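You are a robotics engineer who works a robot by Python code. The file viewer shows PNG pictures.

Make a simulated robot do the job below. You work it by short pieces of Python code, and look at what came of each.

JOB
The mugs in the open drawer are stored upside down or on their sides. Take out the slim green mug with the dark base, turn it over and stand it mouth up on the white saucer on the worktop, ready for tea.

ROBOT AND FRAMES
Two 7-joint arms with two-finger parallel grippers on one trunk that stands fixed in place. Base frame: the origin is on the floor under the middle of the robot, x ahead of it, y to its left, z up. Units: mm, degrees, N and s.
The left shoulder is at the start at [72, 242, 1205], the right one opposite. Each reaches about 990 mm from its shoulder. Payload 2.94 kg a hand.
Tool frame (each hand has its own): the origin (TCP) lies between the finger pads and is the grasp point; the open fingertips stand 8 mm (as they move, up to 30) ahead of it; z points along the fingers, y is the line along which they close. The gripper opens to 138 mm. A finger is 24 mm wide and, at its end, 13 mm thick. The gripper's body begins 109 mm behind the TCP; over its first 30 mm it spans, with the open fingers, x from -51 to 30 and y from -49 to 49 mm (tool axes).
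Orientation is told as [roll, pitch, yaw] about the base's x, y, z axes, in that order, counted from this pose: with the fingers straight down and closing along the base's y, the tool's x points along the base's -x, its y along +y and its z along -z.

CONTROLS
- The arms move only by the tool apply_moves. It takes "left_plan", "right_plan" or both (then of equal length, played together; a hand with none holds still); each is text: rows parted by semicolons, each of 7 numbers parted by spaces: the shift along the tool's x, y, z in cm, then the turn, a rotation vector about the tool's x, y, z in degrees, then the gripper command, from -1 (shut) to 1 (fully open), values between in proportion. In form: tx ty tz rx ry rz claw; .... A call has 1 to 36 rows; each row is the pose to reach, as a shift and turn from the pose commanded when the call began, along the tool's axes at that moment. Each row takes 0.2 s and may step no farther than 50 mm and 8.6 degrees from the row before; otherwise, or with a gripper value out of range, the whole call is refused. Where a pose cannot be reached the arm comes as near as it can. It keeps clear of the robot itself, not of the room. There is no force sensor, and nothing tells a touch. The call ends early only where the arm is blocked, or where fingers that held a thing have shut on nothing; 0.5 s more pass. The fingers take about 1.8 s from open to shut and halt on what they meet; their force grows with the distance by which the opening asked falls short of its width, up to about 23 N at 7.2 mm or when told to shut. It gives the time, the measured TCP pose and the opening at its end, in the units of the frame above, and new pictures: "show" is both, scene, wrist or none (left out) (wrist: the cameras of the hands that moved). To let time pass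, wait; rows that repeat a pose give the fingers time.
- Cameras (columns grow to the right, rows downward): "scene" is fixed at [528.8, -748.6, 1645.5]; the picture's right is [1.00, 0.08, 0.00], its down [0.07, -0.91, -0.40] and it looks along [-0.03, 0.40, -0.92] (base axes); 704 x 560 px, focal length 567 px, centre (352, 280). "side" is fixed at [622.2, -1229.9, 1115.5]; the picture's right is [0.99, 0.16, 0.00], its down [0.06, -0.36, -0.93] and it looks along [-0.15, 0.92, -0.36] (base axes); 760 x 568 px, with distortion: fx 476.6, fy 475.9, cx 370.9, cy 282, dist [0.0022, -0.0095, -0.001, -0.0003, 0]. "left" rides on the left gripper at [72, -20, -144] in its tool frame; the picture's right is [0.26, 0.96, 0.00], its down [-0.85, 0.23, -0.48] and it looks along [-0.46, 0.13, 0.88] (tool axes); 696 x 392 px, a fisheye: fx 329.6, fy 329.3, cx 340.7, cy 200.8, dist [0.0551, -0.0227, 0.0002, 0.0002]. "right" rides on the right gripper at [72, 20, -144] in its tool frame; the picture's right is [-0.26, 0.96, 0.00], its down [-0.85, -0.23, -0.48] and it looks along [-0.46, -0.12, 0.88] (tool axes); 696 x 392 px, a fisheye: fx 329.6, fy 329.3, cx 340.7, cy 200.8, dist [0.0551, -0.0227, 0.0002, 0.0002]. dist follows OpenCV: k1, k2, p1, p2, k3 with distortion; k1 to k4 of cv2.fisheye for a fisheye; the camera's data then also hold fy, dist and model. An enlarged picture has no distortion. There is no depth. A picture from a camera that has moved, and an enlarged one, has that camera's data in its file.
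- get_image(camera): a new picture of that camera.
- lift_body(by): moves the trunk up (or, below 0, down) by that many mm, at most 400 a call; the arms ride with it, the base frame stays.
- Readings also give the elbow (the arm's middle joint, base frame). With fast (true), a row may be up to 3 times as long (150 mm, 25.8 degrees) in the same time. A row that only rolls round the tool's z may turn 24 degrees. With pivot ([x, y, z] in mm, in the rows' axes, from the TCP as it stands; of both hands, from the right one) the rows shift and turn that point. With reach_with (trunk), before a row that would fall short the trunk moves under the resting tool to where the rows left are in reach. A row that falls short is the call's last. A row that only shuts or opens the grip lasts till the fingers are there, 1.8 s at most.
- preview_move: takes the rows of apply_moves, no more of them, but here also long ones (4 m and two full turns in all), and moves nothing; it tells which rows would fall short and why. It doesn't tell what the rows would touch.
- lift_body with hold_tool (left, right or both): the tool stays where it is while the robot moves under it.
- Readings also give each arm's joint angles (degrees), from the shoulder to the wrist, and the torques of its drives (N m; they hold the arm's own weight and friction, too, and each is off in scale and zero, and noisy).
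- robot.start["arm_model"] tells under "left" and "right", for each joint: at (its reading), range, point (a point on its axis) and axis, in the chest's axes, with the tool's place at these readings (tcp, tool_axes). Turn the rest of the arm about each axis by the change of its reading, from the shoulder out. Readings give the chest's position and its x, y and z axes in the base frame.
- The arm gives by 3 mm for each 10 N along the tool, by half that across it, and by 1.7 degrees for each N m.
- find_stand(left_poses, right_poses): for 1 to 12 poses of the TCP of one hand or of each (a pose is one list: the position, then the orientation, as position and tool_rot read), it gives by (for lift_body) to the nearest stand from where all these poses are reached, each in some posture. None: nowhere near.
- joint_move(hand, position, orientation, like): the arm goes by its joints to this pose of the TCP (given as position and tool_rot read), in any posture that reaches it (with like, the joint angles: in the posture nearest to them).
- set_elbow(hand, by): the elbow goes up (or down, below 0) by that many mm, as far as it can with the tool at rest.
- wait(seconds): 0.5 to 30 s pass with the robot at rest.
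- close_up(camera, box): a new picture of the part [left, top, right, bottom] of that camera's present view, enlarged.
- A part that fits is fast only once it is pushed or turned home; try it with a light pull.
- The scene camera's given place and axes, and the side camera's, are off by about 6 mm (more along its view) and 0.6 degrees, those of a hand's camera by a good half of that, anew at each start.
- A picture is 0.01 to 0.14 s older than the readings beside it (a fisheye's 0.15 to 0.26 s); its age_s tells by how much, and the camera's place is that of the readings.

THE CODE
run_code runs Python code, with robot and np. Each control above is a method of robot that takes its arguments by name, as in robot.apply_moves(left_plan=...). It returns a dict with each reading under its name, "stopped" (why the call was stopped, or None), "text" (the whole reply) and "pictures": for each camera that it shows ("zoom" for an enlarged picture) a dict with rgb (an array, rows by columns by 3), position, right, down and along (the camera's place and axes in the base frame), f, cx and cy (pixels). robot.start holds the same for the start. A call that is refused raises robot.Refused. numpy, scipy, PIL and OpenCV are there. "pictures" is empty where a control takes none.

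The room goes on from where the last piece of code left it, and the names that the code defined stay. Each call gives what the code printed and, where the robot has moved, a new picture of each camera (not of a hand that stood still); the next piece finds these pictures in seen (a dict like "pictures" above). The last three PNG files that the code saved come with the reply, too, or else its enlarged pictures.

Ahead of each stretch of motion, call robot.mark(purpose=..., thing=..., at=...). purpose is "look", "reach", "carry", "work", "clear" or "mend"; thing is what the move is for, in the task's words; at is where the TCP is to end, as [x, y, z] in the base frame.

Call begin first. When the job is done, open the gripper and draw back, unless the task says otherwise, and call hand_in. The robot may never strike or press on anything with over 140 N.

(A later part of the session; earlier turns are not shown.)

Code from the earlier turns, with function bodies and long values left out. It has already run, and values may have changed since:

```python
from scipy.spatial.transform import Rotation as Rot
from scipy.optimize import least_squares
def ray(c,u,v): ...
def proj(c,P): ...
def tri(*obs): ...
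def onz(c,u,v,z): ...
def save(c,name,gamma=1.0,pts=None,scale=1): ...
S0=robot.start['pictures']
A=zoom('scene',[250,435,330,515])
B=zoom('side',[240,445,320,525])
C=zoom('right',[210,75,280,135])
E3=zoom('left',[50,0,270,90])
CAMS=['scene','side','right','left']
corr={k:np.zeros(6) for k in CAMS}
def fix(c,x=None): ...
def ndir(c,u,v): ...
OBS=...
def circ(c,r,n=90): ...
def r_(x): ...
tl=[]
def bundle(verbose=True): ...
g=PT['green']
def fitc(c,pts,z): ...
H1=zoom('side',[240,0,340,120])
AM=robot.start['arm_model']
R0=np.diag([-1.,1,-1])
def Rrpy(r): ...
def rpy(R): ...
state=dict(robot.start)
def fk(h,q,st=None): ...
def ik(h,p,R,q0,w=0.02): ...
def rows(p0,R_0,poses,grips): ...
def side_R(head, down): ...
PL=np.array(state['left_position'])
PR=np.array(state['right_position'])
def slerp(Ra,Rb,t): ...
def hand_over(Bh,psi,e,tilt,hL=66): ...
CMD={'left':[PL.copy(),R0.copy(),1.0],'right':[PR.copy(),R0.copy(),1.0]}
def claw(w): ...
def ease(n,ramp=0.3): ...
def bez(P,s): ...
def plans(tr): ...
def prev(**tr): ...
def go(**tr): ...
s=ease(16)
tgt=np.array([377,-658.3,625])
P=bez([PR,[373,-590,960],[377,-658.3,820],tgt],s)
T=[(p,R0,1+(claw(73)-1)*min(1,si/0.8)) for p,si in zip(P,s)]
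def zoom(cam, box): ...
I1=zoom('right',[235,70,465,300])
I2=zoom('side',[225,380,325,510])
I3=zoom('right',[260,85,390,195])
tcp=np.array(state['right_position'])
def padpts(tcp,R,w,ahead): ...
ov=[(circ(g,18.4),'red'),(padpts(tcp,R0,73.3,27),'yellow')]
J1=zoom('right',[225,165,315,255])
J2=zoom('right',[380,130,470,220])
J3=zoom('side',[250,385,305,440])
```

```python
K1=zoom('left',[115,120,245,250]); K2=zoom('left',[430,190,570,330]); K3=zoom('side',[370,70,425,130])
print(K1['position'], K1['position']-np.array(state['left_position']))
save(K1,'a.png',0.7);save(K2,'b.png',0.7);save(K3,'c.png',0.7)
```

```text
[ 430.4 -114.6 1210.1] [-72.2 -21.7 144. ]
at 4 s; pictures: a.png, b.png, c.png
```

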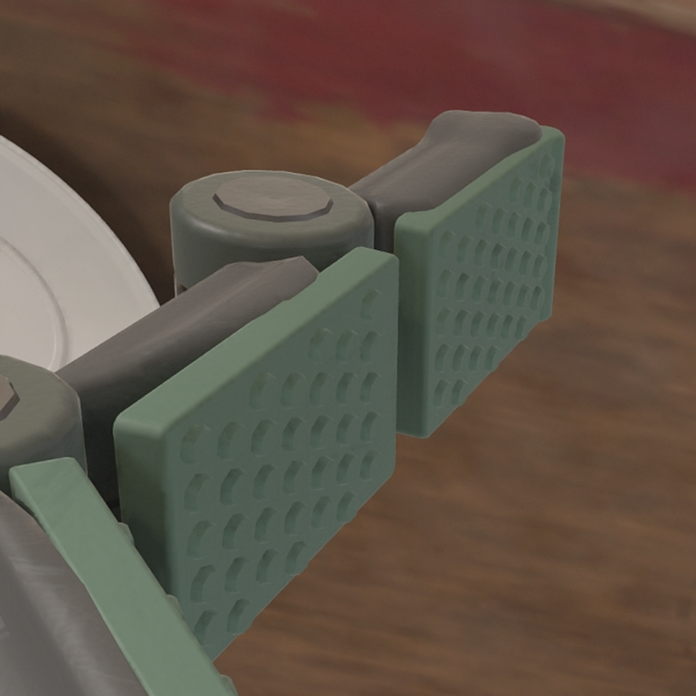

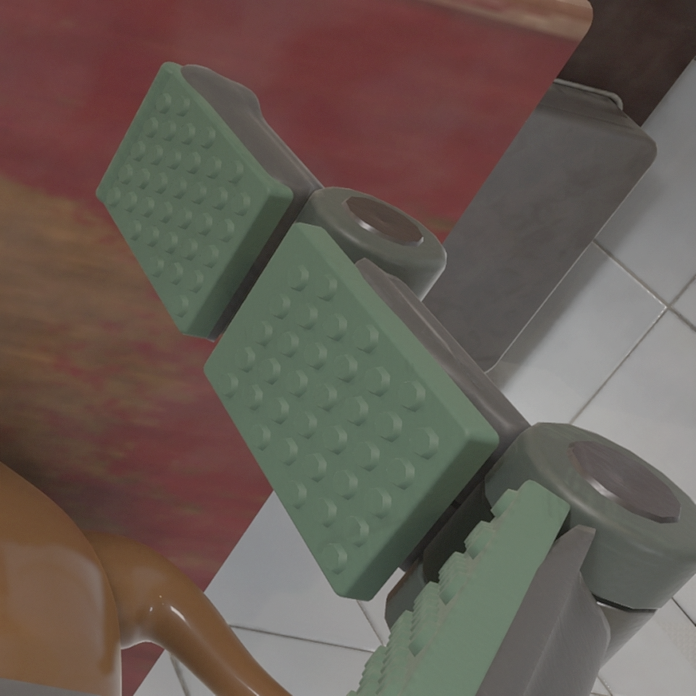

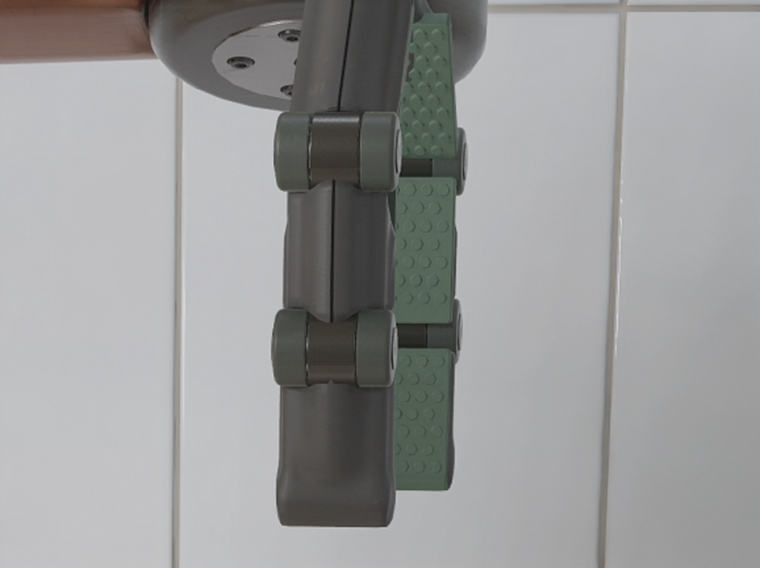

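```python
H1['cam']='side'
# (picture, pose, sy, k, sx, u, v)
PADS=[]
def addp(c,pose,sy,l):
    for k,sx,u,v in l: PADS.append((c,pose,sy,k,sx,u,v))
addp(J1,'r1',-1,[(0,1,378,105),(0,-1,486,366),(1,1,266,328),(1,-1,397,604),(2,1,240,375),(2,-1,376,665)])
addp(J2,'r1',1,[(0,1,160,133),(0,-1,212,420),(1,1,273,308),(1,-1,320,614),(2,1,291,343),(3,1,468,635)])
addp(I1,'r1',1,[(3,-1,627,576)]); addp(I1,'r1',-1,[(3,1,10,568)])
addp(J3,'r1',1,[(0,1,351,477),(0,-1,496,490),(1,1,340,302),(1,-1,485,314),(2,1,336,268),(2,-1,481,281),(3,1,324,88),(3,-1,472,98)])
addp(H1,'r0',1,[(0,1,436,480),(0,-1,498,481),(1,1,434,384),(1,-1,495,384),(2,1,432,366),(2,-1,494,366),(3,1,429,265),(3,-1,491,265)])
addp(K1,'l0',-1,[(0,1,564,130),(0,-1,552,317),(1,1,429,228),(1,-1,427,437),(2,1,397,254),(2,-1,394,472),(3,1,163,437)])
addp(K2,'l0',1,[(0,1,166,62),(0,-1,96,194),(1,1,270,190),(1,-1,182,334),(2,1,297,222),(2,-1,204,369),(3,1,462,438),(3,-1,337,597)])
addp(K3,'l0',1,[(0,-1,448,490),(1,-1,450,349),(2,-1,451,322),(3,-1,453,177)])
POS={'r0':((PR+S0['right']['position']-[-72,20,144])/2,138.,0),'r1':((tcp+J1['position']-[-72,20,144])/2,73.3,1),'l0':((PL+K1['position']-[-72,-20,144])/2,137.9,0)}
OBS['green'].append((I3,425.5,395.5)); OBS['white2'].append((I1,436,559)); OBS['dot1'].append((J2,217,458)) if False else None
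def bundle2():
    names=list(OBS)
    P0=np.array([tri(*OBS[n])[0] for n in names])
    pr=lambda c,u,v:(c,np.array([c['right'],c['down'],c['along']]).T,np.array(c['position']),ndir(c,u,v))
    pre=[[pr(*o) for o in OBS[n]] for n in names]
    pt=[(pr(c,u,v),ij) for c,u,v,ij in tl]
    pp=[(pr(c,u,v),pose,sy,k,sx) for c,pose,sy,k,sx,u,v in PADS]
    sig={'scene':[3.5,3.5,6,.35,.35,.35],'side':[3.5,3.5,6,.35,.35,.35],'right':[2,2,3,.2,.2,.2],'left':[2,2,3,.2,.2,.2]}
    pk=list(POS); N=35+3*len(pk)
    def res(x):
        cs={k:x[6*i:6*i+6] for i,k in enumerate(CAMS)}
        Rs={k:Rot.from_rotvec(np.radians(cs[k][3:])).as_matrix() for k in CAMS}
        P=x[N:].reshape(-1,3); r=[]
        def one(p,c,Rm,o,d):
            k=c['cam']; q=(Rm@Rs[k]).T@(p-o-Rm@cs[k][:3]); L=np.linalg.norm(q); q/=L
            return list((q-d)/np.hypot(1.2/c['f'],0.5/L))
        for k in CAMS: r+=list(cs[k]/np.array(sig[k]))
        for n,p,ob in zip(names,P,pre):
            for o in ob: r+=one(p,*o)
        a=np.radians(x[26]); M=np.array([[np.cos(a),-np.sin(a)],[np.sin(a),np.cos(a)]])*x[27]
        for o,ij in pt: r+=one(np.r_[x[24:26]+M@ij,0],*o)
        a,b=x[28:30]; dk=np.r_[0,x[30:33]]; ah=x[33:35]; dp=x[35:N].reshape(-1,3)
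        r+=list(dp.ravel()/0.5)+[(ah[0]-8)/0.7,b/0.7]
        for o,pose,sy,k,sx in pp:
            p,w,i=POS[pose]
            r+=one(p+dp[pk.index(pose)]+R0@[sx*a,sy*(w/2+b),ah[i]-dk[k]],*o)
        return np.array(r)
    s=least_squares(res,np.r_[np.zeros(24),248,-451,0,299,11,0.5,32,38,70,8,25,np.zeros(3*len(pk)),P0.ravel()])
    for i,k in enumerate(CAMS): corr[k]=s.x[6*i:6*i+6]
    cov=np.linalg.inv(s.jac.T@s.jac); sd=np.sqrt(np.diag(cov))[N:].reshape(-1,3)
    PT={n:p for n,p in zip(names,s.x[N:].reshape(-1,3))}
    print(corr, s.cost, s.x[24:N])
    for n,e in zip(names,sd): print(n,PT[n],e,tri(*[(fix(c),u,v) for c,u,v in OBS[n]])[1])
    return PT
PT=bundle2(); g=PT['green']
fA,fB,fC=[fix(c) for c in (A,B,C)]
print('handle root top L',tri((fA,245,344),(fB,275,374)),'R',tri((fA,291,351),(fB,320,385)))
L1=zoom('side',[250,455,305,515])
ov=[(circ(g,18.4),'red'),(circ(g+[0,0,3],22.5),'yellow'),(circ(g+[0,0,-20],29.5),'cyan')]
save(fix(I3),'a.png',0.6,ov);save(fix(B),'b.png',0.6,ov);save(fix(E3),'c.png',0.6,ov,scale=1.5)
```

```text
{'scene': array([-6.23, -2.59, -6.94,  0.22, -0.29,  0.18]), 'side': array([-2.17, -0.14,  0.35, -0.05,  0.12,  0.09]), 'right': array([ 0.21, -2.27,  1.09,  0.19, -0.33,  0.21]), 'left': array([-0.6 ,  2.31, -1.18,  0.13, -0.1 ,  0.19])} 57.08629674384734 [ 243.42 -449.79    0.04  300.4    11.66    0.9    33.47   39.96   73.55    8.18   24.49    0.21    0.07   -0.35    0.35   -0.27    0.     -0.4
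    0.15    0.26]
green [ 375.3  -658.85  546.78] [0.61 0.63 1.48] [0.17 0.37 0.68 0.54 1.1 ]
white [ 427.83 -714.84  550.53] [0.7  0.76 1.54] [0.69 0.53 0.01 0.59]
flower [ 442.94 -603.54  536.06] [0.69 0.76 1.47] [0.21 0.54 0.2  0.69]
dot1 [ 426.2  -614.1   536.26] [0.69 0.76 1.47] [0.51 0.56 0.14 0.97]
white2 [ 488.16 -651.23  537.42] [0.92 0.73 1.72] [0.48 0.45 1.55 1.65]
saucer [ 677.41 -407.98  835.51] [0.66 0.79 1.05] [0.65 0.42 0.82 1.32]
dr_far [ 323.4  -346.45  599.63] [0.84 0.93 1.62] [0.23 0.17 0.07 0.36]
dr_near [ 332.08 -798.72  600.17] [0.9  0.95 1.89] [0.83 0.46 0.71]
h_near [ 300.41 -636.14  513.24] [0.95 1.02 2.75] [0.55 0.49 0.97]
h_far [ 297.62 -500.34  511.21] [0.96 0.95 2.79] [0.64 0.87 0.49]
h2_near [ 503.92 -632.03  674.56] [0.85 0.92 2.07] [0.56 1.1  0.75]
h2_far [ 501.69 -496.21  672.84] [0.83 0.86 2.03] [0.34 0.57 0.58]
sugar [ 970.73 -180.53  917.41] [1.43 2.64 1.52] [0.33 0.33]
milk200 [1009.41   -4.54  981.58] [1.69 3.59 1.55] [0.37 0.37]
handle root top L (array([ 365.69, -686.87,  525.11]), array([0.34, 0.34])) R (array([ 377.39, -687.88,  524.84]), array([0.5, 0.5]))
at 4 s; pictures: a.png, b.png, c.png
```

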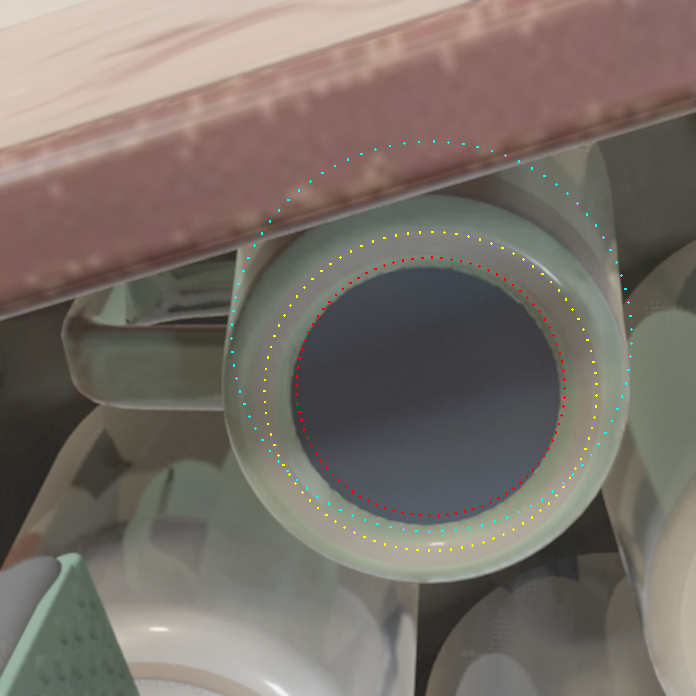

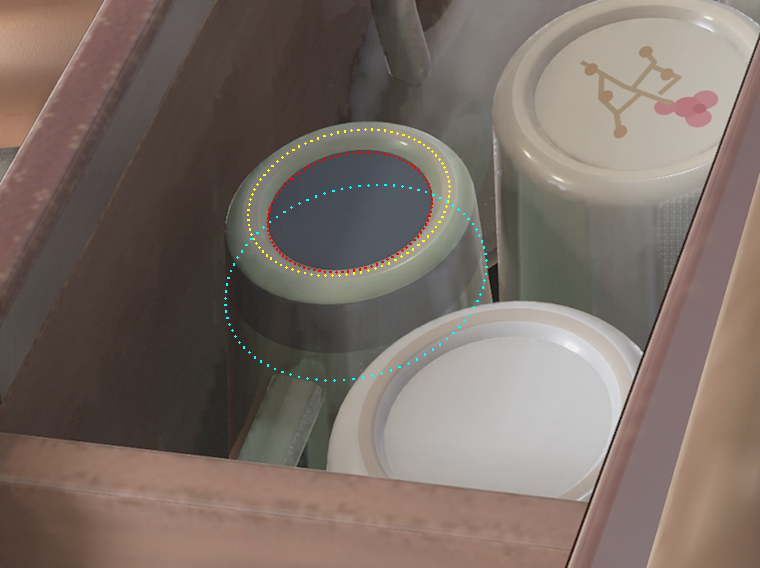

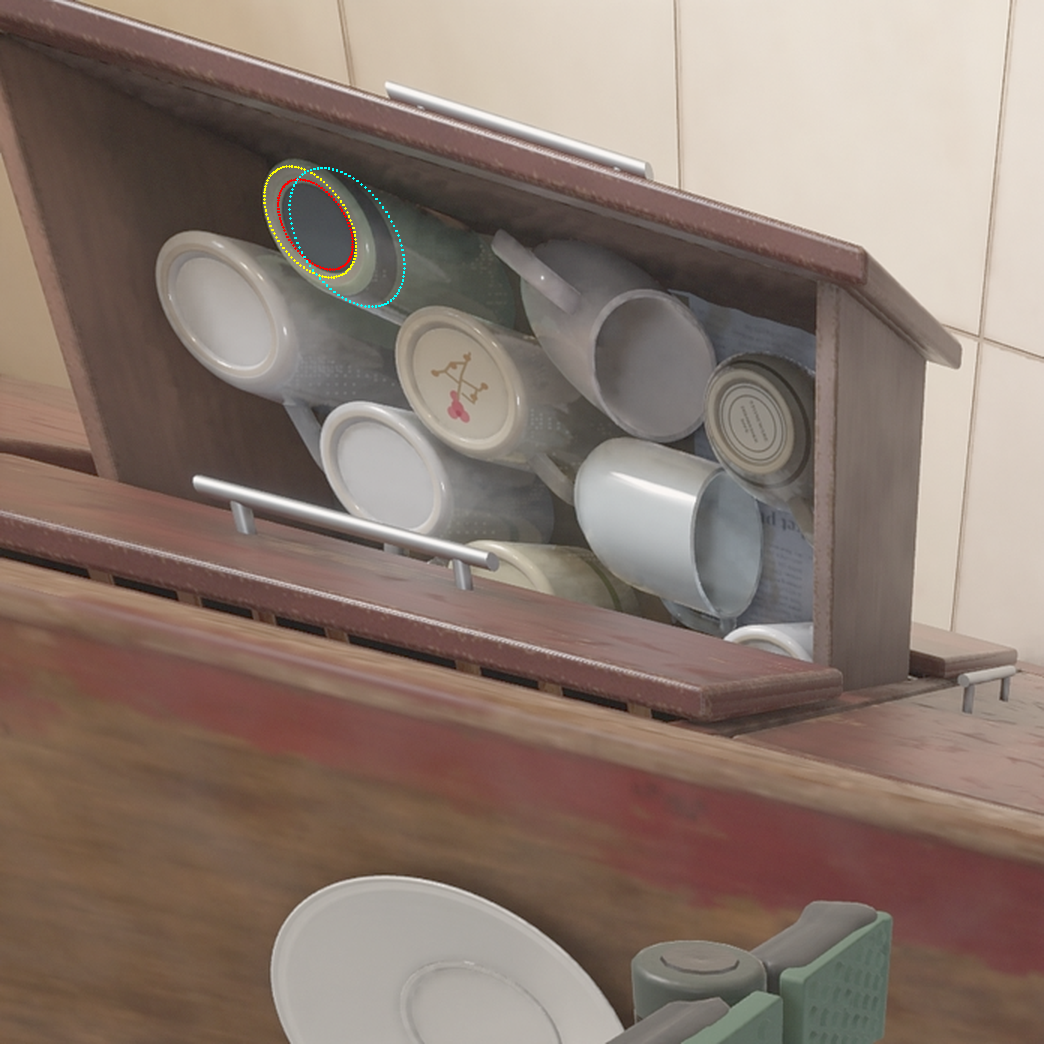

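```python
tgt=np.array([375.7,-659.8,553.5]); p0=CMD['right'][0]
P=bez([p0,[tgt[0],tgt[1],600],tgt],ease(5,0.4))
T=[(p,R0,claw(73)) for p in P]+[(tgt,R0,claw(73)),(tgt,R0,-1)]
robot.mark(purpose='reach',thing='slim green mug with the dark base',at=list(tgt))
r=go(right=T)
M1=zoom('right',[240,110,440,310]); M2=zoom('side',[235,430,325,520])
ov=[(circ(g,18.4),'red')]
save(fix(M1),'a.png',0.55,ov);save(fix(M2),'b.png',0.55,ov)
```

```text
right 7 rows, max step 20.2 mm 0.0 deg
time_s: 6.8
left_position: [502.7, -92.9, 1065.9]
left_tool_rot: [0.1, 0.0, 0.0]
left_grip_width: 137.9
left_joint angles: [92.3, 23.0, -54.0, 101.9, 93.3, -108.5, 97.5]
left_joint torques: [23.35, 5.27, 11.8, 0.89, -1.05, -0.27, -0.15]
left_elbow: [446.7, 246.1, 1210.4]
right_position: [373.9, -660.1, 552.6]
right_tool_rot: [0.2, 0.1, 0.1]
right_grip_width: 58.0
right_joint angles: [17.9, 74.1, -58.9, 78.4, 80.3, -42.9, 7.7]
right_joint torques: [11.06, 24.95, 8.59, -0.87, -0.99, 0.0, 0.02]
right_elbow: [131.9, -601.0, 1065.8]
right joints allow a turn about the tool's z of: [170.0, -180.0]
trunk travel left (down, up): [-358.0, 376.0]
chest position: [29.5, -0.4, 1187.6]
chest axes: [[0.9968, 0.0, -0.0802], [0.0, 1.0, 0.0005], [0.0802, -0.0005, 0.9968]]
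at 7 s; pictures: scene, right, side, a.png, b.png
```

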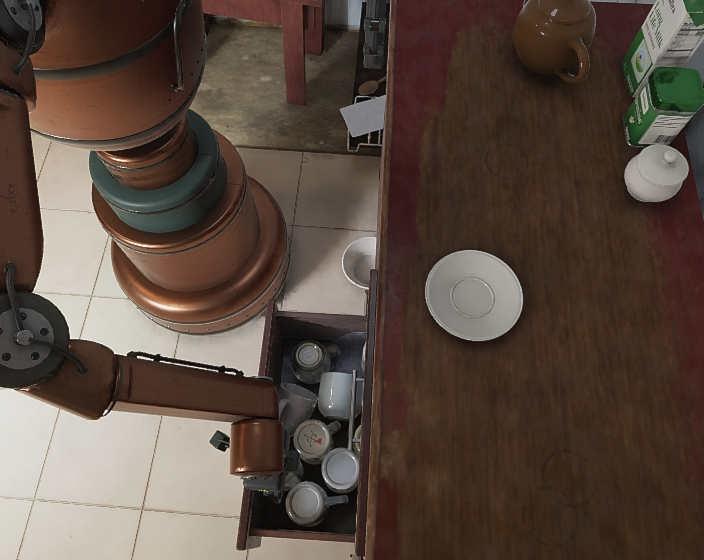

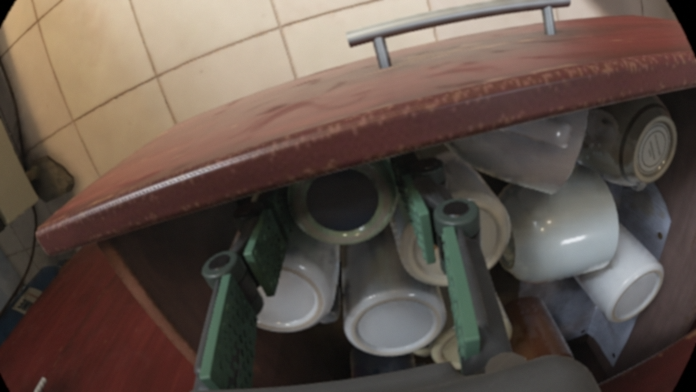

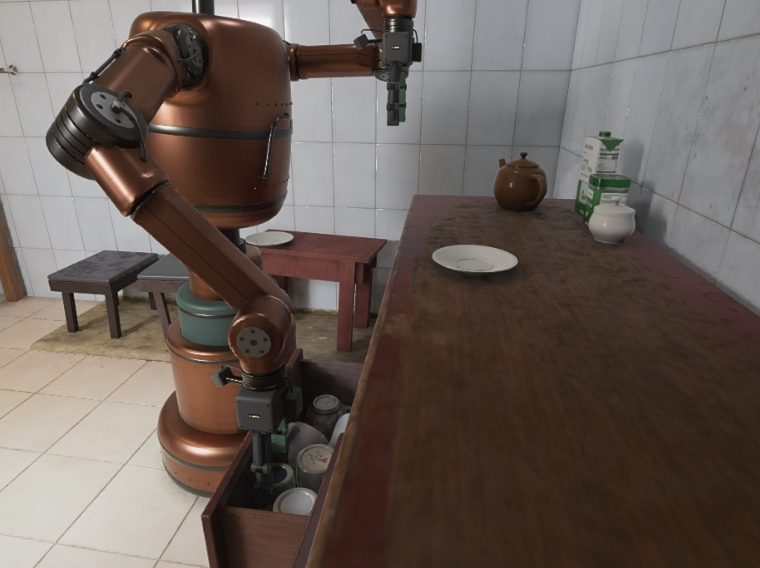

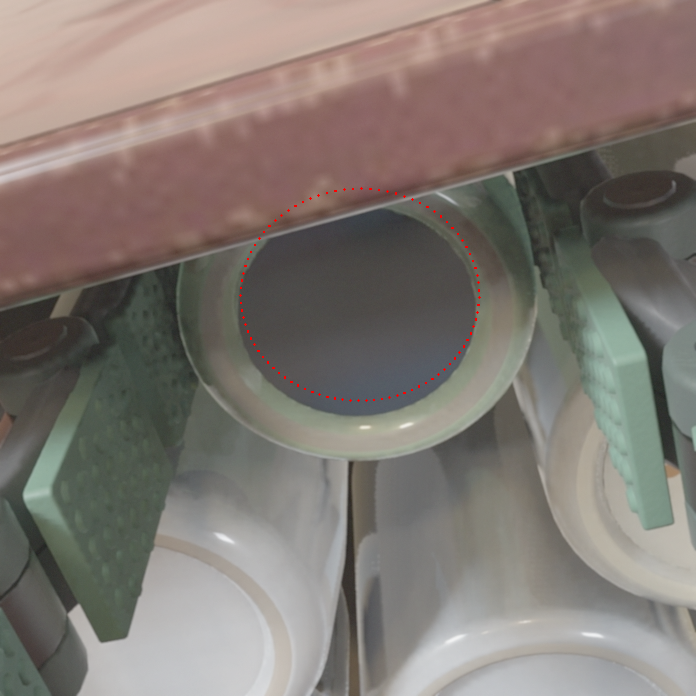

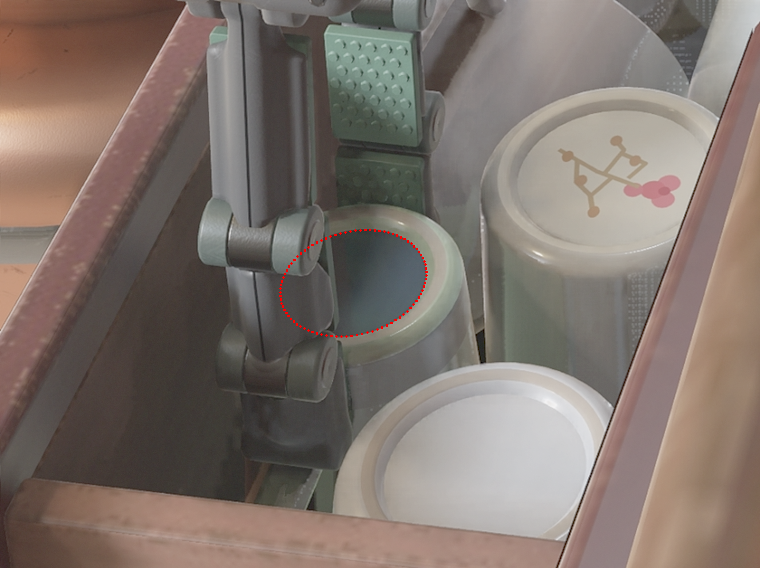

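```python
print('front inner edge',onz(fix(M1),177,262,600),onz(fix(M1),512,173,600),onz(fix(I3),240,247,600),onz(fix(I3),590,143,600))
p0=CMD['right'][0].copy()
s=ease(12,0.35); dz=215*s
dx=np.interp(dz,[0,25,110,160,215],[0,1.8,2,8,12]); dy=np.interp(dz,[0,120,215],[0,0,8])
T=[(p0+[a,b,c],R0,-1) for a,b,c in zip(dx,dy,dz)]
robot.mark(purpose='carry',thing='slim green mug with the dark base',at=list(T[-1][0]))
r=go(right=T)
N1=zoom('right',[240,70,440,270]); N2=zoom('side',[215,330,315,450])
save(fix(N1),'a.png',0.6);save(fix(N2),'b.png',0.6)
```

```text
front inner edge [ 339.79 -668.03  600.  ] [ 339.45 -634.82  600.  ] [ 338.5  -668.12  600.  ] [ 337.88 -632.08  600.  ]
right 12 rows, max step 24.3 mm 0.0 deg
time_s: 9.6
left_position: [502.8, -93.0, 1065.8]
left_tool_rot: [0.1, 0.0, 0.0]
left_grip_width: 137.9
left_joint angles: [92.3, 23.0, -54.0, 101.9, 93.3, -108.5, 97.5]
left_joint torques: [22.82, 5.82, 11.74, 1.12, -1.03, -0.28, -0.14]
left_elbow: [446.7, 246.1, 1210.4]
right_position: [387.0, -650.8, 768.9]
right_tool_rot: [0.2, 0.1, 0.1]
right_grip_width: 58.0
right_joint angles: [18.0, 100.8, -49.7, 104.6, 92.7, -51.9, 12.8]
right_joint torques: [10.74, 25.08, 11.25, -2.03, -0.92, -0.15, -0.06]
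right_elbow: [98.7, -618.0, 1241.1]
right joints allow a turn about the tool's z of: [150.0, -180.0]
trunk travel left (down, up): [-358.0, 376.0]
chest position: [29.5, -0.6, 1187.5]
chest axes: [[0.9968, 0.0001, -0.0803], [0.0, 1.0, 0.0007], [0.0803, -0.0007, 0.9968]]
at 10 s; pictures: scene, right, side, a.png, b.png
```

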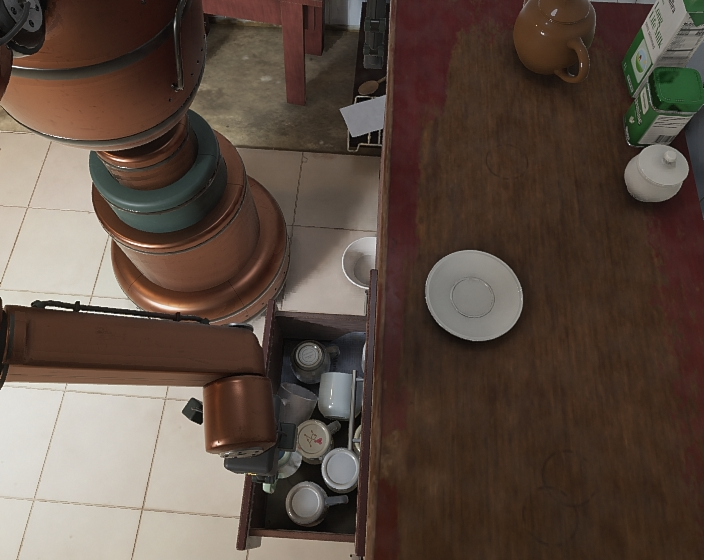

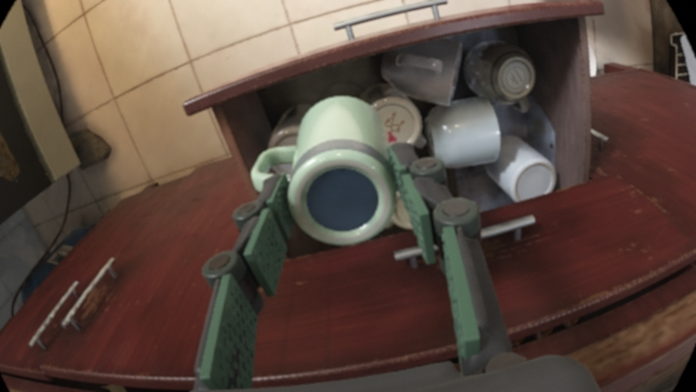

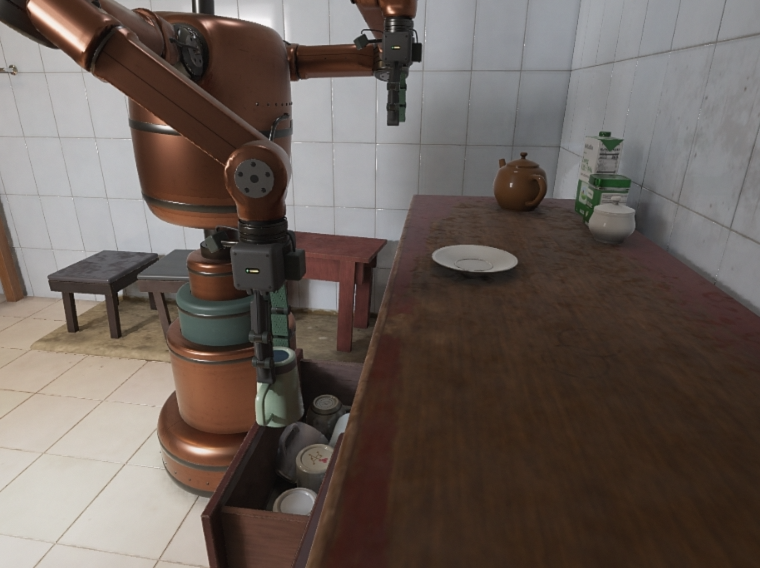

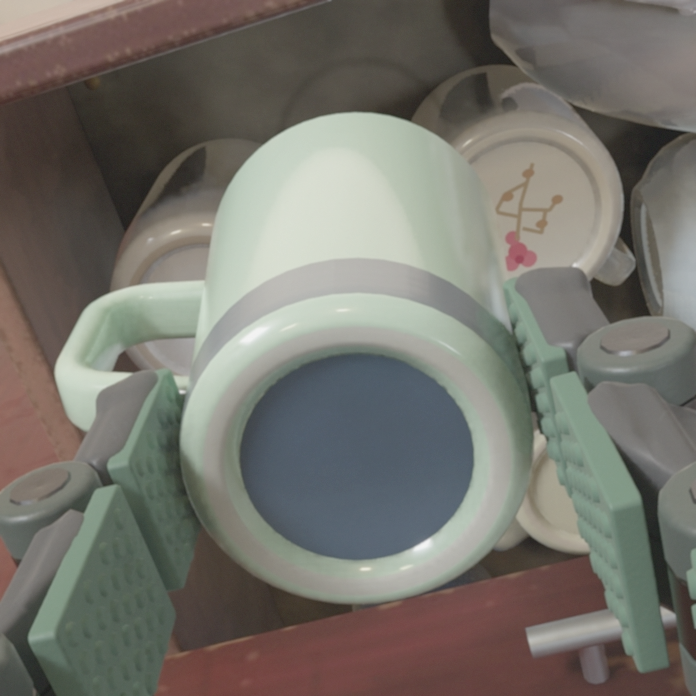

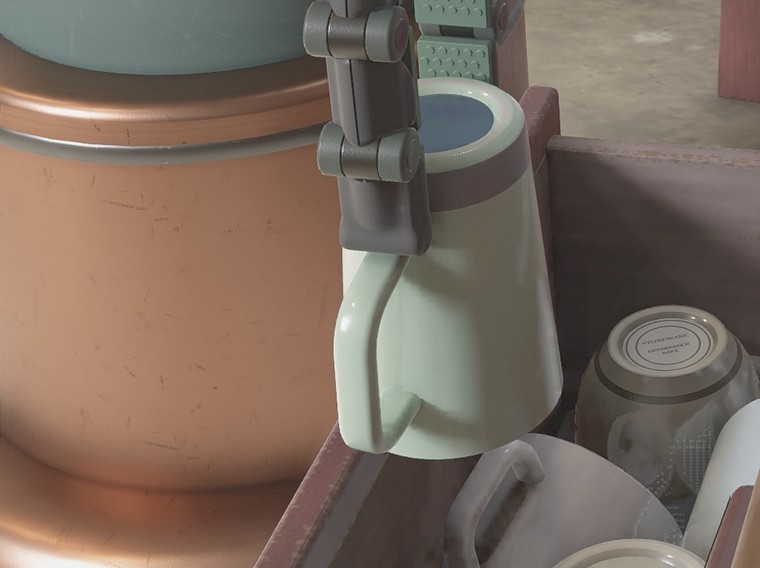

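```python
def jac(h,q):
    p,R,pts,ax=fk(h,q); return p,R,np.vstack([np.cross(ax,p-pts).T/300.,ax.T]),pts
def track(h,q,T,sub=4):
    q=np.array(q,float); rg=np.array(AM[h]['range']); out=[]
    pp,Rp,_,_=fk(h,q)
    for t in T:
        for k in range(1,sub+1):
            pt=pp+(t[0]-pp)*k/sub; Rt=slerp(Rp,t[1],k/sub)
            for it in range(3):
                p,R,J,pts=jac(h,q); e=np.r_[(pt-p)/300.,Rot.from_matrix(Rt@R.T).as_rotvec()]
                W=np.ones(7)
                for _ in range(2):
                    dq=np.degrees(W*(J.T@np.linalg.solve((J*W)@J.T+1e-4*np.eye(6),e)))
                    m=np.where(dq>0,rg[:,1]-q,q-rg[:,0]); W=np.clip(m/15,0.0,1)**2
                q=np.clip(q+dq,rg[:,0],rg[:,1])
        pp,Rp=t[0],t[1]; out.append(np.r_[q,pts[3],pts[5]])
    return np.array(out)
def paths(Bh,psi,e,tilt,n=22,back=95):
    pR,RR,pL,RL=hand_over(Bh,psi,e,tilt)
    p0=CMD['right'][0]; s=ease(n,0.25)
    P=bez([p0,p0+[10,150,130],pR],s)
    TR=[(p,slerp(CMD['right'][1],RR,si),-1) for p,si in zip(P,s)]
    pre=pL-back*RL[:,2]; l0=CMD['left'][0]
    P=bez([l0,(l0+pre)/2+[0,40,0],pre],s)
    TL=[(p,slerp(CMD['left'][1],RL,si),1+(claw(105)-1)*si) for p,si in zip(P,s)]
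    return TR,TL,(pR,RR,pL,RL)
np.set_printoptions(precision=0)
for cand in [((520,-240,1090),95,22,40),((560,-260,1100),105,25,40)]:
    TR,TL,(pR,RR,pL,RL)=paths(*cand)
    print(cand); prev(right=TR,left=TL)
    print(track('right',state['right_joint angles'],TR)[1::3])
    Rf=side_R(-52,cand[3]); pf=np.array([677.5,-408,905.])
    T2=TL+[(pL,RL,0)]+[(p,slerp(RL,Rf,min(1,si*1.2)),0) for p,si in zip(bez([pL,pL+[120,0,0],pf+[0,0,150],pf],ease(12)),ease(12))]
    print(track('left',state['left_joint angles'],T2)[::2])
np.set_printoptions(precision=2)
```

```text
((520, -240, 1090), 95, 22, 40)
right 22 rows, max step 29.8 mm 6.2 deg
left 22 rows, max step 2.3 mm 7.5 deg
every row is in reach
[[  19.  102.  -49.  104.   98.  -53.    9.  100. -617. 1245.  389. -655. 1036.]
 [  21.  103.  -44.  101.  121.  -60.   -4.  101. -615. 1258.  401. -666. 1069.]
 [  24.  101.  -40.   95.  140.  -72.  -11.  110. -615. 1249.  422. -672. 1085.]
 [  26.   96.  -36.   90.  154.  -81.  -11.  125. -617. 1222.  448. -661. 1078.]
 [  22.   85.  -23.   88.  161.  -86.   -5.  138. -615. 1159.  477. -628. 1055.]
 [  20.   68.   -8.   89.  162.  -86.    7.  156. -588. 1060.  509. -569. 1023.]
 [  22.   54.   -2.   90.  162.  -83.   13.  183. -542.  988.  535. -501.  997.]]
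[[  92.   23.  -54.  103.   93. -108.   97.  448.  247. 1211.  499.  -90. 1323.]
 [  89.   27.  -53.  111.   87. -104.   96.  447.  273. 1200.  476.  -64. 1320.]
 [  84.   32.  -52.  122.   77.  -97.   94.  440.  315. 1176.  440.  -19. 1307.]
 [  77.   37.  -53.  132.   63.  -88.   89.  424.  361. 1140.  409.   30. 1278.]
 [  67.   41.  -53.  139.   47.  -77.   83.  394.  403. 1092.  388.   77. 1237.]
 [  55.   43.  -53.  141.   33.  -63.   74.  352.  436. 1038.  380.  115. 1189.]
 [  44.   43.  -52.  139.   22.  -45.   65.  306.  452.  989.  385.  138. 1133.]
 [  36.   42.  -52.  133.   16.  -23.   55.  268.  455.  953.  401.  150. 1076.]
 [  34.   40.  -53.  124.   14.   -1.   47.  254.  448.  935.  429.  151. 1021.]
 [  35.   37.  -55.  114.   13.   19.   41.  262.  431.  929.  462.  142.  976.]
 [  37.   35.  -57.  107.   12.   31.   38.  273.  416.  928.  484.  132.  952.]
 [  43.   24.  -57.  103.   13.   23.   37.  312.  343.  925.  495.   47.  994.]
 [  47.   26.  -57.  103.   14.   15.   41.  333.  349.  948.  512.   51. 1021.]
 [  58.   25.  -61.   99.   17.   -4.   47.  381.  322. 1000.  535.   11. 1074.]
 [  72.   19.  -68.   90.   24.  -22.   51.  422.  256. 1065.  544.  -74. 1118.]
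 [  86.    7.  -76.   75.   39.  -35.   52.  431.  158. 1130.  549. -178. 1138.]
 [  91.   -6.  -81.   55.   51.  -38.   45.  400.   72. 1135.  555. -249. 1105.]
 [  88.   -9.  -83.   49.   50.  -34.   44.  389.   60. 1116.  556. -253. 1070.]]
((560, -260, 1100), 105, 25, 40)
right 22 rows, max step 30.0 mm 6.4 deg
left 22 rows, max step 3.1 mm 7.2 deg
every row is in reach
[[  19.  101.  -49.  104.   98.  -53.    9.  100. -617. 1243.  391. -655. 1036.]
 [  22.  102.  -44.   99.  120.  -64.   -4.  106. -616. 1249.  411. -668. 1070.]
 [  27.   97.  -39.   91.  137.  -79.   -9.  123. -616. 1227.  446. -675. 1085.]
 [  32.   89.  -36.   83.  149.  -91.   -8.  154. -612. 1189.  487. -666. 1077.]
 [  34.   79.  -30.   76.  159.  -99.   -1.  189. -598. 1138.  532. -634. 1052.]
 [  34.   63.  -14.   73.  162. -101.   11.  224. -559. 1056.  577. -576. 1019.]
 [  35.   49.   -5.   70.  162. -100.   18.  259. -504.  997.  614. -508.  994.]]
[[  92.   23.  -54.  103.   93. -108.   97.  448.  247. 1211.  499.  -90. 1323.]
 [  90.   26.  -53.  110.   87. -104.   96.  447.  270. 1203.  476.  -67. 1322.]
 [  86.   31.  -53.  121.   77.  -98.   94.  442.  309. 1184.  440.  -27. 1312.]
 [  80.   36.  -54.  131.   64.  -91.   91.  430.  347. 1157.  409.   15. 1289.]
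 [  72.   39.  -56.  137.   47.  -82.   86.  412.  379. 1118.  386.   50. 1254.]
 [  63.   40.  -58.  139.   30.  -70.   81.  385.  406. 1069.  374.   78. 1210.]
 [  53.   41.  -58.  138.   14.  -55.   74.  347.  425. 1017.  374.  101. 1158.]
 [  43.   39.  -57.  132.    2.  -35.   68.  305.  430.  967.  385.  114. 1104.]
 [  35.   34.  -53.  124.   -6.  -14.   62.  267.  415.  922.  408.  119. 1051.]
 [  31.   28.  -49.  114.   -9.    5.   55.  246.  387.  893.  438.  114. 1006.]
 [  30.   25.  -48.  108.   -9.   17.   51.  243.  367.  883.  459.  107.  982.]
 [  39.   15.  -49.  100.   -9.   12.   50.  293.  291.  895.  484.   23. 1019.]
 [  45.   18.  -51.   99.   -7.    5.   54.  325.  305.  926.  503.   25. 1045.]
 [  61.   21.  -61.   94.   -0.  -10.   62.  390.  294. 1005.  531.  -18. 1092.]
 [  78.   18.  -74.   86.   14.  -23.   66.  432.  238. 1095.  543.  -98. 1126.]
 [  93.    8.  -86.   72.   39.  -30.   63.  434.  146. 1171.  550. -190. 1138.]
 [  97.   -5.  -93.   55.   57.  -31.   53.  404.   68. 1169.  556. -250. 1103.]
 [  94.   -8.  -95.   50.   56.  -28.   53.  394.   57. 1146.  556. -253. 1070.]]
at 10 s; pictures: scene, side
```

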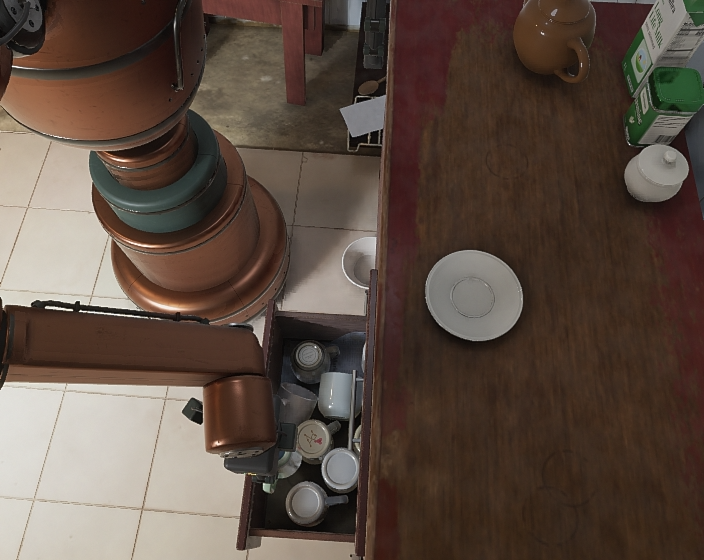

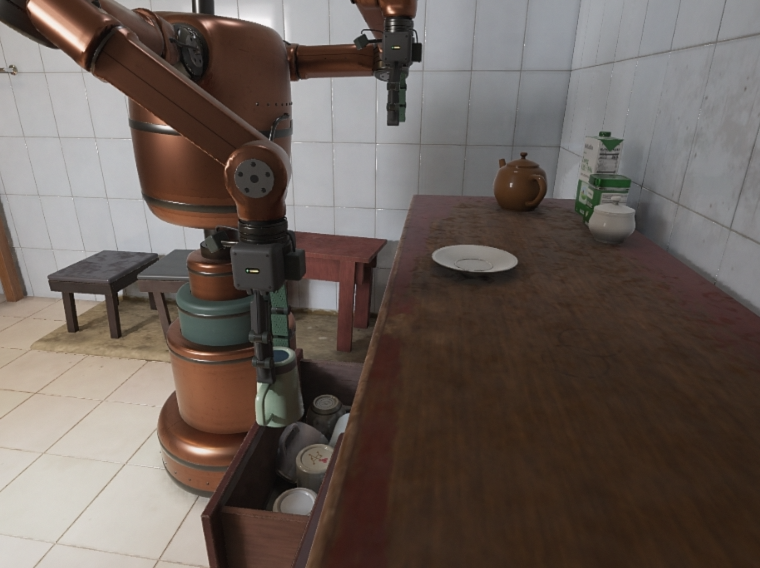

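```python
def hand_over(Bh,psi,e,tilt,hL=52):
    RR=Rrpy([90+e,0,psi-90]); a=RR[:,2]
    RL=side_R(psi-180,-(90-tilt-e))
    return np.array(Bh)-5*a,RR,np.array(Bh)+hL*a-12*RL[:,2],RL
cand=((540,-245,1085),98,22,40)
TR,TL,(pR,RR,pL,RL)=paths(*cand,n=21,back=95)
Rf=side_R(-52,40); pf=np.array([677.5,-408,835.5+52])-12*Rf[:,2]
t=prev(right=TR+[(pR,RR,-1)]*2+[(pR-100*RR[:,2],RR,0.2)],left=TL+[(pL,RL,claw(100)),(pL,RL,claw(63)),(pL,RL,claw(63))])
for p,R,_ in TR[::3]: print(p, p+110*R[:,2], p+80*R[:,2]-61*R[:,1])
if 'every row' in t:
    robot.mark(purpose='carry',thing='slim green mug with the dark base',at=list(pR))
    r=go(right=TR,left=TL)
```

```text
right 24 rows, max step 100.0 mm 6.5 deg
left 24 rows, max step 95.0 mm 7.8 deg
every row is in reach
[ 387.95 -648.29  771.53] [ 387.82 -646.43  661.55] [ 387.9  -707.93  690.52]
[ 394.22 -601.63  811.13] [ 392.24 -575.41  704.32] [ 393.34 -641.79  718.89]
[ 411.93 -531.2   868.66] [ 406.88 -471.17  776.62] [ 409.14 -538.61  768.37]
[ 437.09 -460.44  924.48] [ 428.94 -373.24  857.92] [ 431.77 -434.    827.56]
[ 467.52 -390.26  978.38] [ 456.62 -286.02  944.97] [ 459.37 -333.08  896.  ]
[ 501.93 -320.69 1030.65] [ 488.94 -211.52 1034.24] [ 490.96 -239.47  972.31]
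[ 533.16 -262.9  1073.37] [ 519.11 -159.36 1107.77] [ 520.09 -168.74 1040.45]
right 21 rows, max step 31.2 mm 6.5 deg
left 21 rows, max step 2.8 mm 7.8 deg
time_s: 14.2
left_position: [519.6, -103.5, 1052.3]
left_tool_rot: [179.7, -62.1, 98.4]
left_grip_width: 105.8
left_joint angles: [31.1, 26.6, -49.9, 99.5, -4.6, 32.9, 48.5]
left_joint torques: [16.85, 0.27, 7.74, 10.06, -0.26, 0.61, -0.09]
left_elbow: [246.5, 374.9, 884.7]
right_position: [538.6, -248.1, 1083.0]
right_tool_rot: [112.0, 0.3, 7.9]
right_grip_width: 58.0
right_joint angles: [26.4, 42.3, 5.7, 84.5, 153.6, -89.6, 22.0]
right_joint torques: [20.31, 15.26, 9.51, 7.72, 2.55, 0.87, 0.04]
right_elbow: [217.1, -488.8, 948.5]
left joints allow a turn about the tool's z of: [260.0, -180.0]
right joints allow a turn about the tool's z of: [160.0, -220.0]
trunk travel left (down, up): [-358.0, 376.0]
chest position: [27.5, -0.5, 1188.2]
chest axes: [[0.9968, 0.0, -0.08], [0.0, 1.0, 0.0003], [0.08, -0.0003, 0.9968]]
at 14 s; pictures: scene, right, left, side
```

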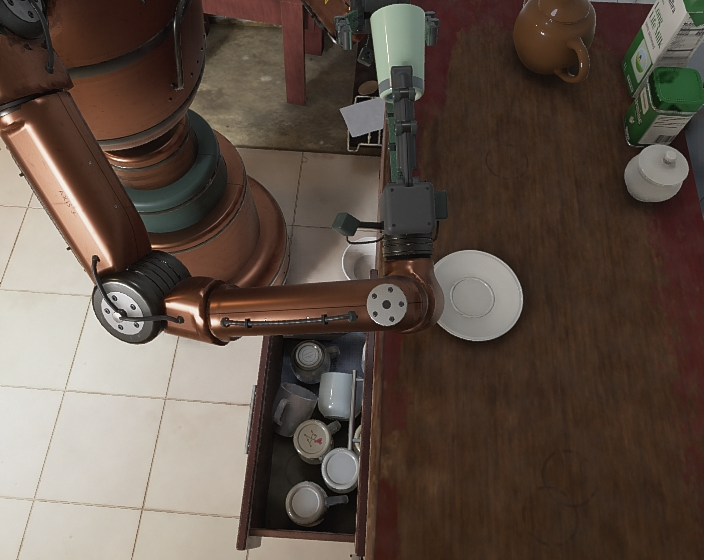

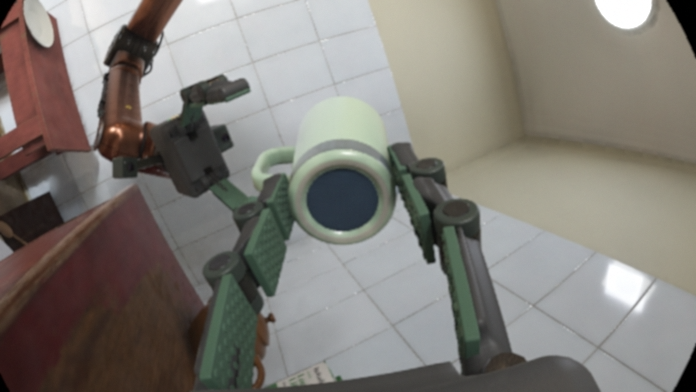

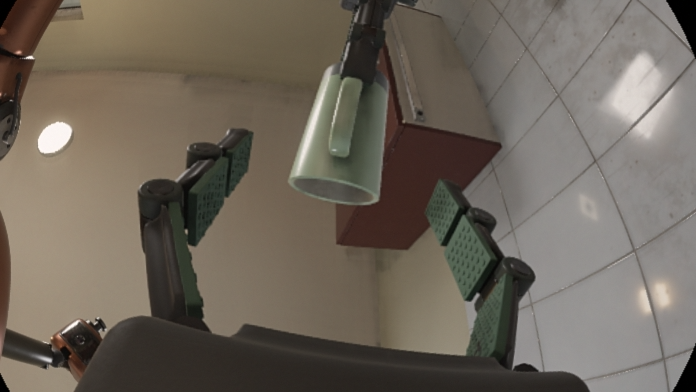

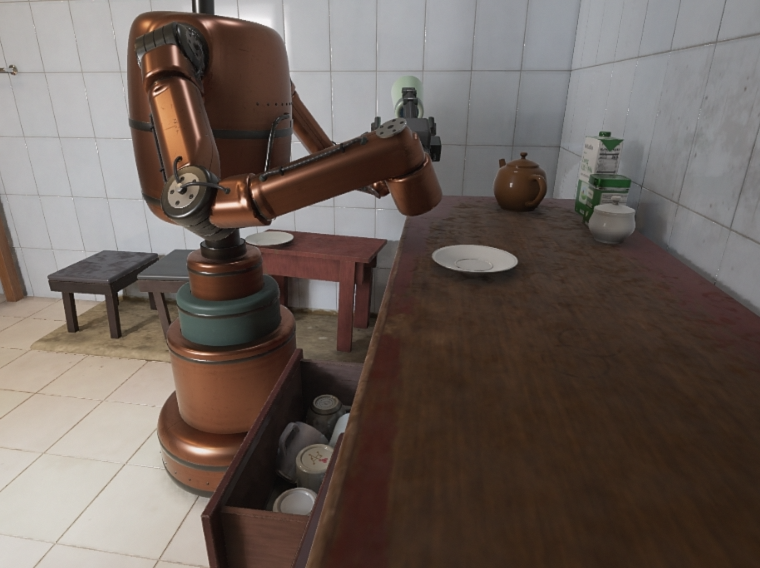

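```python
def circ3(c,a,r,n=72):
    a=a/np.linalg.norm(a); u=np.cross(a,[1,0,0.]); u/=np.linalg.norm(u); v=np.cross(a,u)
    t=np.linspace(0,2*np.pi,n,endpoint=False)[:,None]
    return np.array(c)+r*(np.cos(t)*u+np.sin(t)*v)
def mugov(Bc,a,H=102.5): return [(circ3(Bc+1.5*a,a,18.4),'red'),(circ3(Bc+5*a,a,28),'yellow'),(circ3(Bc+H*a,a,34.7),'cyan')]
O1=zoom('left',[250,40,430,220]); O2=zoom('scene',[335,0,460,115]); O3=zoom('right',[240,70,440,270]); O4=zoom('side',[375,65,445,130])
Bc=np.array(state['right_position'])+4.5*RR[:,2]; a=Rrpy(state['right_tool_rot'])[:,2]
print(pR,Bc,a, CMD['left'][0])
ov=mugov(Bc,a)
save(fix(O1),'a.png',0.7,ov);save(fix(O2),'b.png',0.8,ov);save(fix(O3),'c.png',0.8,ov)
```

```text
[ 540.65 -249.59 1083.13] [ 538.02 -243.97 1084.69] [-0.13  0.92  0.37] [ 520.14 -103.7  1054.25]
at 14 s; pictures: a.png, b.png, c.png
```

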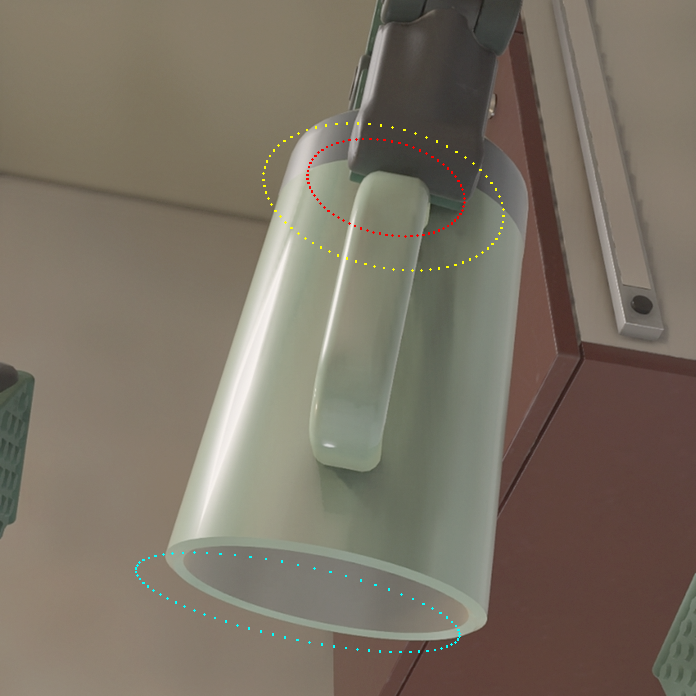

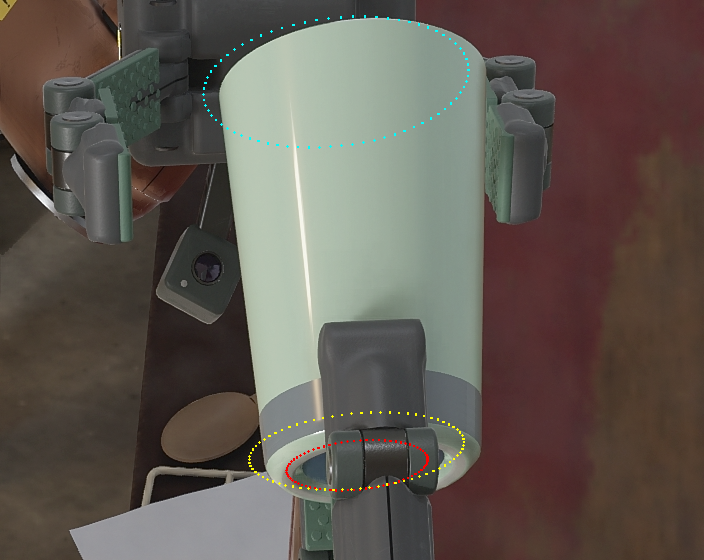

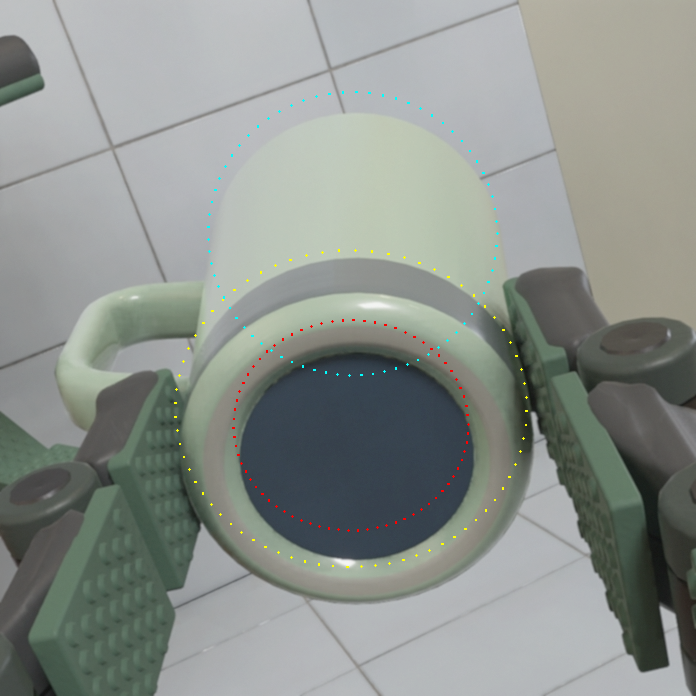

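```python
def pdist(c,P,u,v):
    U=proj(c,P); U2=np.roll(U,-1,0); d=U2-U; q=np.array([u,v])
    t=np.clip(((q-U)*d).sum(1)/(d*d).sum(1),0,1); W=U+t[:,None]*d; k=np.argmin(np.linalg.norm(W-q,axis=1))
    e=q-W[k]; return np.linalg.norm(e)*np.sign(d[k,0]*e[1]-d[k,1]*e[0])
def silres(c,u,v,D,a,sh):
    o,d=ray(c,u,v); k=(sh['rim'][1]-sh['band'][1])/(sh['rim'][0]-sh['band'][0])
    L=np.linalg.norm(D-o); t=np.linspace(L-130,L+130,521)[:,None]; X=o+t*d-D; h=X@a; rr=np.linalg.norm(X-h[:,None]*a,axis=1)
    return (rr-(sh['band'][1]+k*(h-sh['band'][0]))).min()
def mugres(D,a,sh,obs):
    r=[]
    for c,kind,pts in obs:
        if kind=='sil': r+=[silres(c,u,v,D,a,sh) for u,v in pts]; continue
        h,rad=sh[kind]; P=circ3(D+h*a,a,rad,120); sc=((D+h*a-c['position'])@c['along'])/c['f']
        r+=[pdist(c,P,u,v)*sc for u,v in pts]
    return np.array(r)
f1,f2,f3=fix(O1),fix(O2),fix(O3)
obs=[(f1,'rim',[(166,553),(487,620),(230,537),(350,556),(440,589),(250,608),(330,630),(420,640)]),
 (f1,'band',[(310,166),(345,160),(490,200),(515,223)]),(f1,'sil',[(280,190),(200,441),(521,235),(497,520)]),
 (f2,'rim',[(219,88),(260,46),(320,24),(380,17),(440,26),(486,65)]),(f2,'band',[(258,417),(290,388),(320,378),(430,375),(460,382),(480,398)]),
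 (f3,'disc',[(240,455),(474,455),(355,352),(360,559)]),(f3,'band',[(355,258),(260,284),(450,281)]),(f3,'rim',[(355,113),(270,141),(440,139)])]
def unpack(x):
    a=RR@np.array([x[3],x[4],1.]); a/=np.linalg.norm(a)
    return x[:3],a,{'disc':(0,18.45),'band':(x[5],x[6]),'rim':(x[7],x[8])}
s=least_squares(lambda x:mugres(*unpack(x),obs),np.r_[Bc+[4,0,0],0,0,16,29,101,34.7],diff_step=None,x_scale=[1,1,1,.01,.01,1,1,1,1])
Dm,am,SH=unpack(s.x); print(Dm,am,np.degrees(s.x[3:5]),SH,s.fun)
print('in right tool',RR.T@(Dm-np.array(state['right_position'])))
def mugov(D,a): return [(circ3(D+SH[k][0]*a,a,SH[k][1]),col) for k,col in (('disc','red'),('band','yellow'),('rim','cyan'))]
ov=mugov(Dm,am)
RLm=Rrpy(state['left_tool_rot']); pLm=np.array(state['left_position'])
ov.append((padpts(pLm,RLm,105.8,18.5),'magenta'))
print('in left tool',RLm.T@(Dm+50*am-pLm),RLm.T@am, 'cam offs',RLm.T@(O1['position']-pLm))
save(f1,'a.png',0.7,ov);save(f2,'b.png',0.8,ov);save(f3,'c.png',0.8,ov)
```

```text
[ 542.48 -243.87 1084.6 ] [-0.12  0.92  0.36] [-0.48 -0.64] {'disc': (0, 18.45), 'band': (np.float64(14.529317808752182), np.float64(29.23615621129476)), 'rim': (np.float64(100.62261746671034), np.float64(35.81454080839418))} [-0.3  -0.36  1.18  0.49 -0.46 -2.3  -1.81 -1.67  1.05  0.7   0.45  0.9  -0.84 -0.94 -0.6  -0.59 -0.7  -1.32 -1.49 -1.69 -1.42  0.49 -0.9  -1.39
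 -1.23 -0.07 -0.2   0.29 -0.26  0.41  0.13  0.05  1.    0.56  0.81  0.3   0.77  0.18]
in right tool [-4.43  0.11  3.99]
in left tool [  0.12   3.44 108.14] [-0.76  0.01 -0.65] cam offs [  73.36  -19.29 -142.15]
at 14 s; pictures: a.png, b.png, c.png
```

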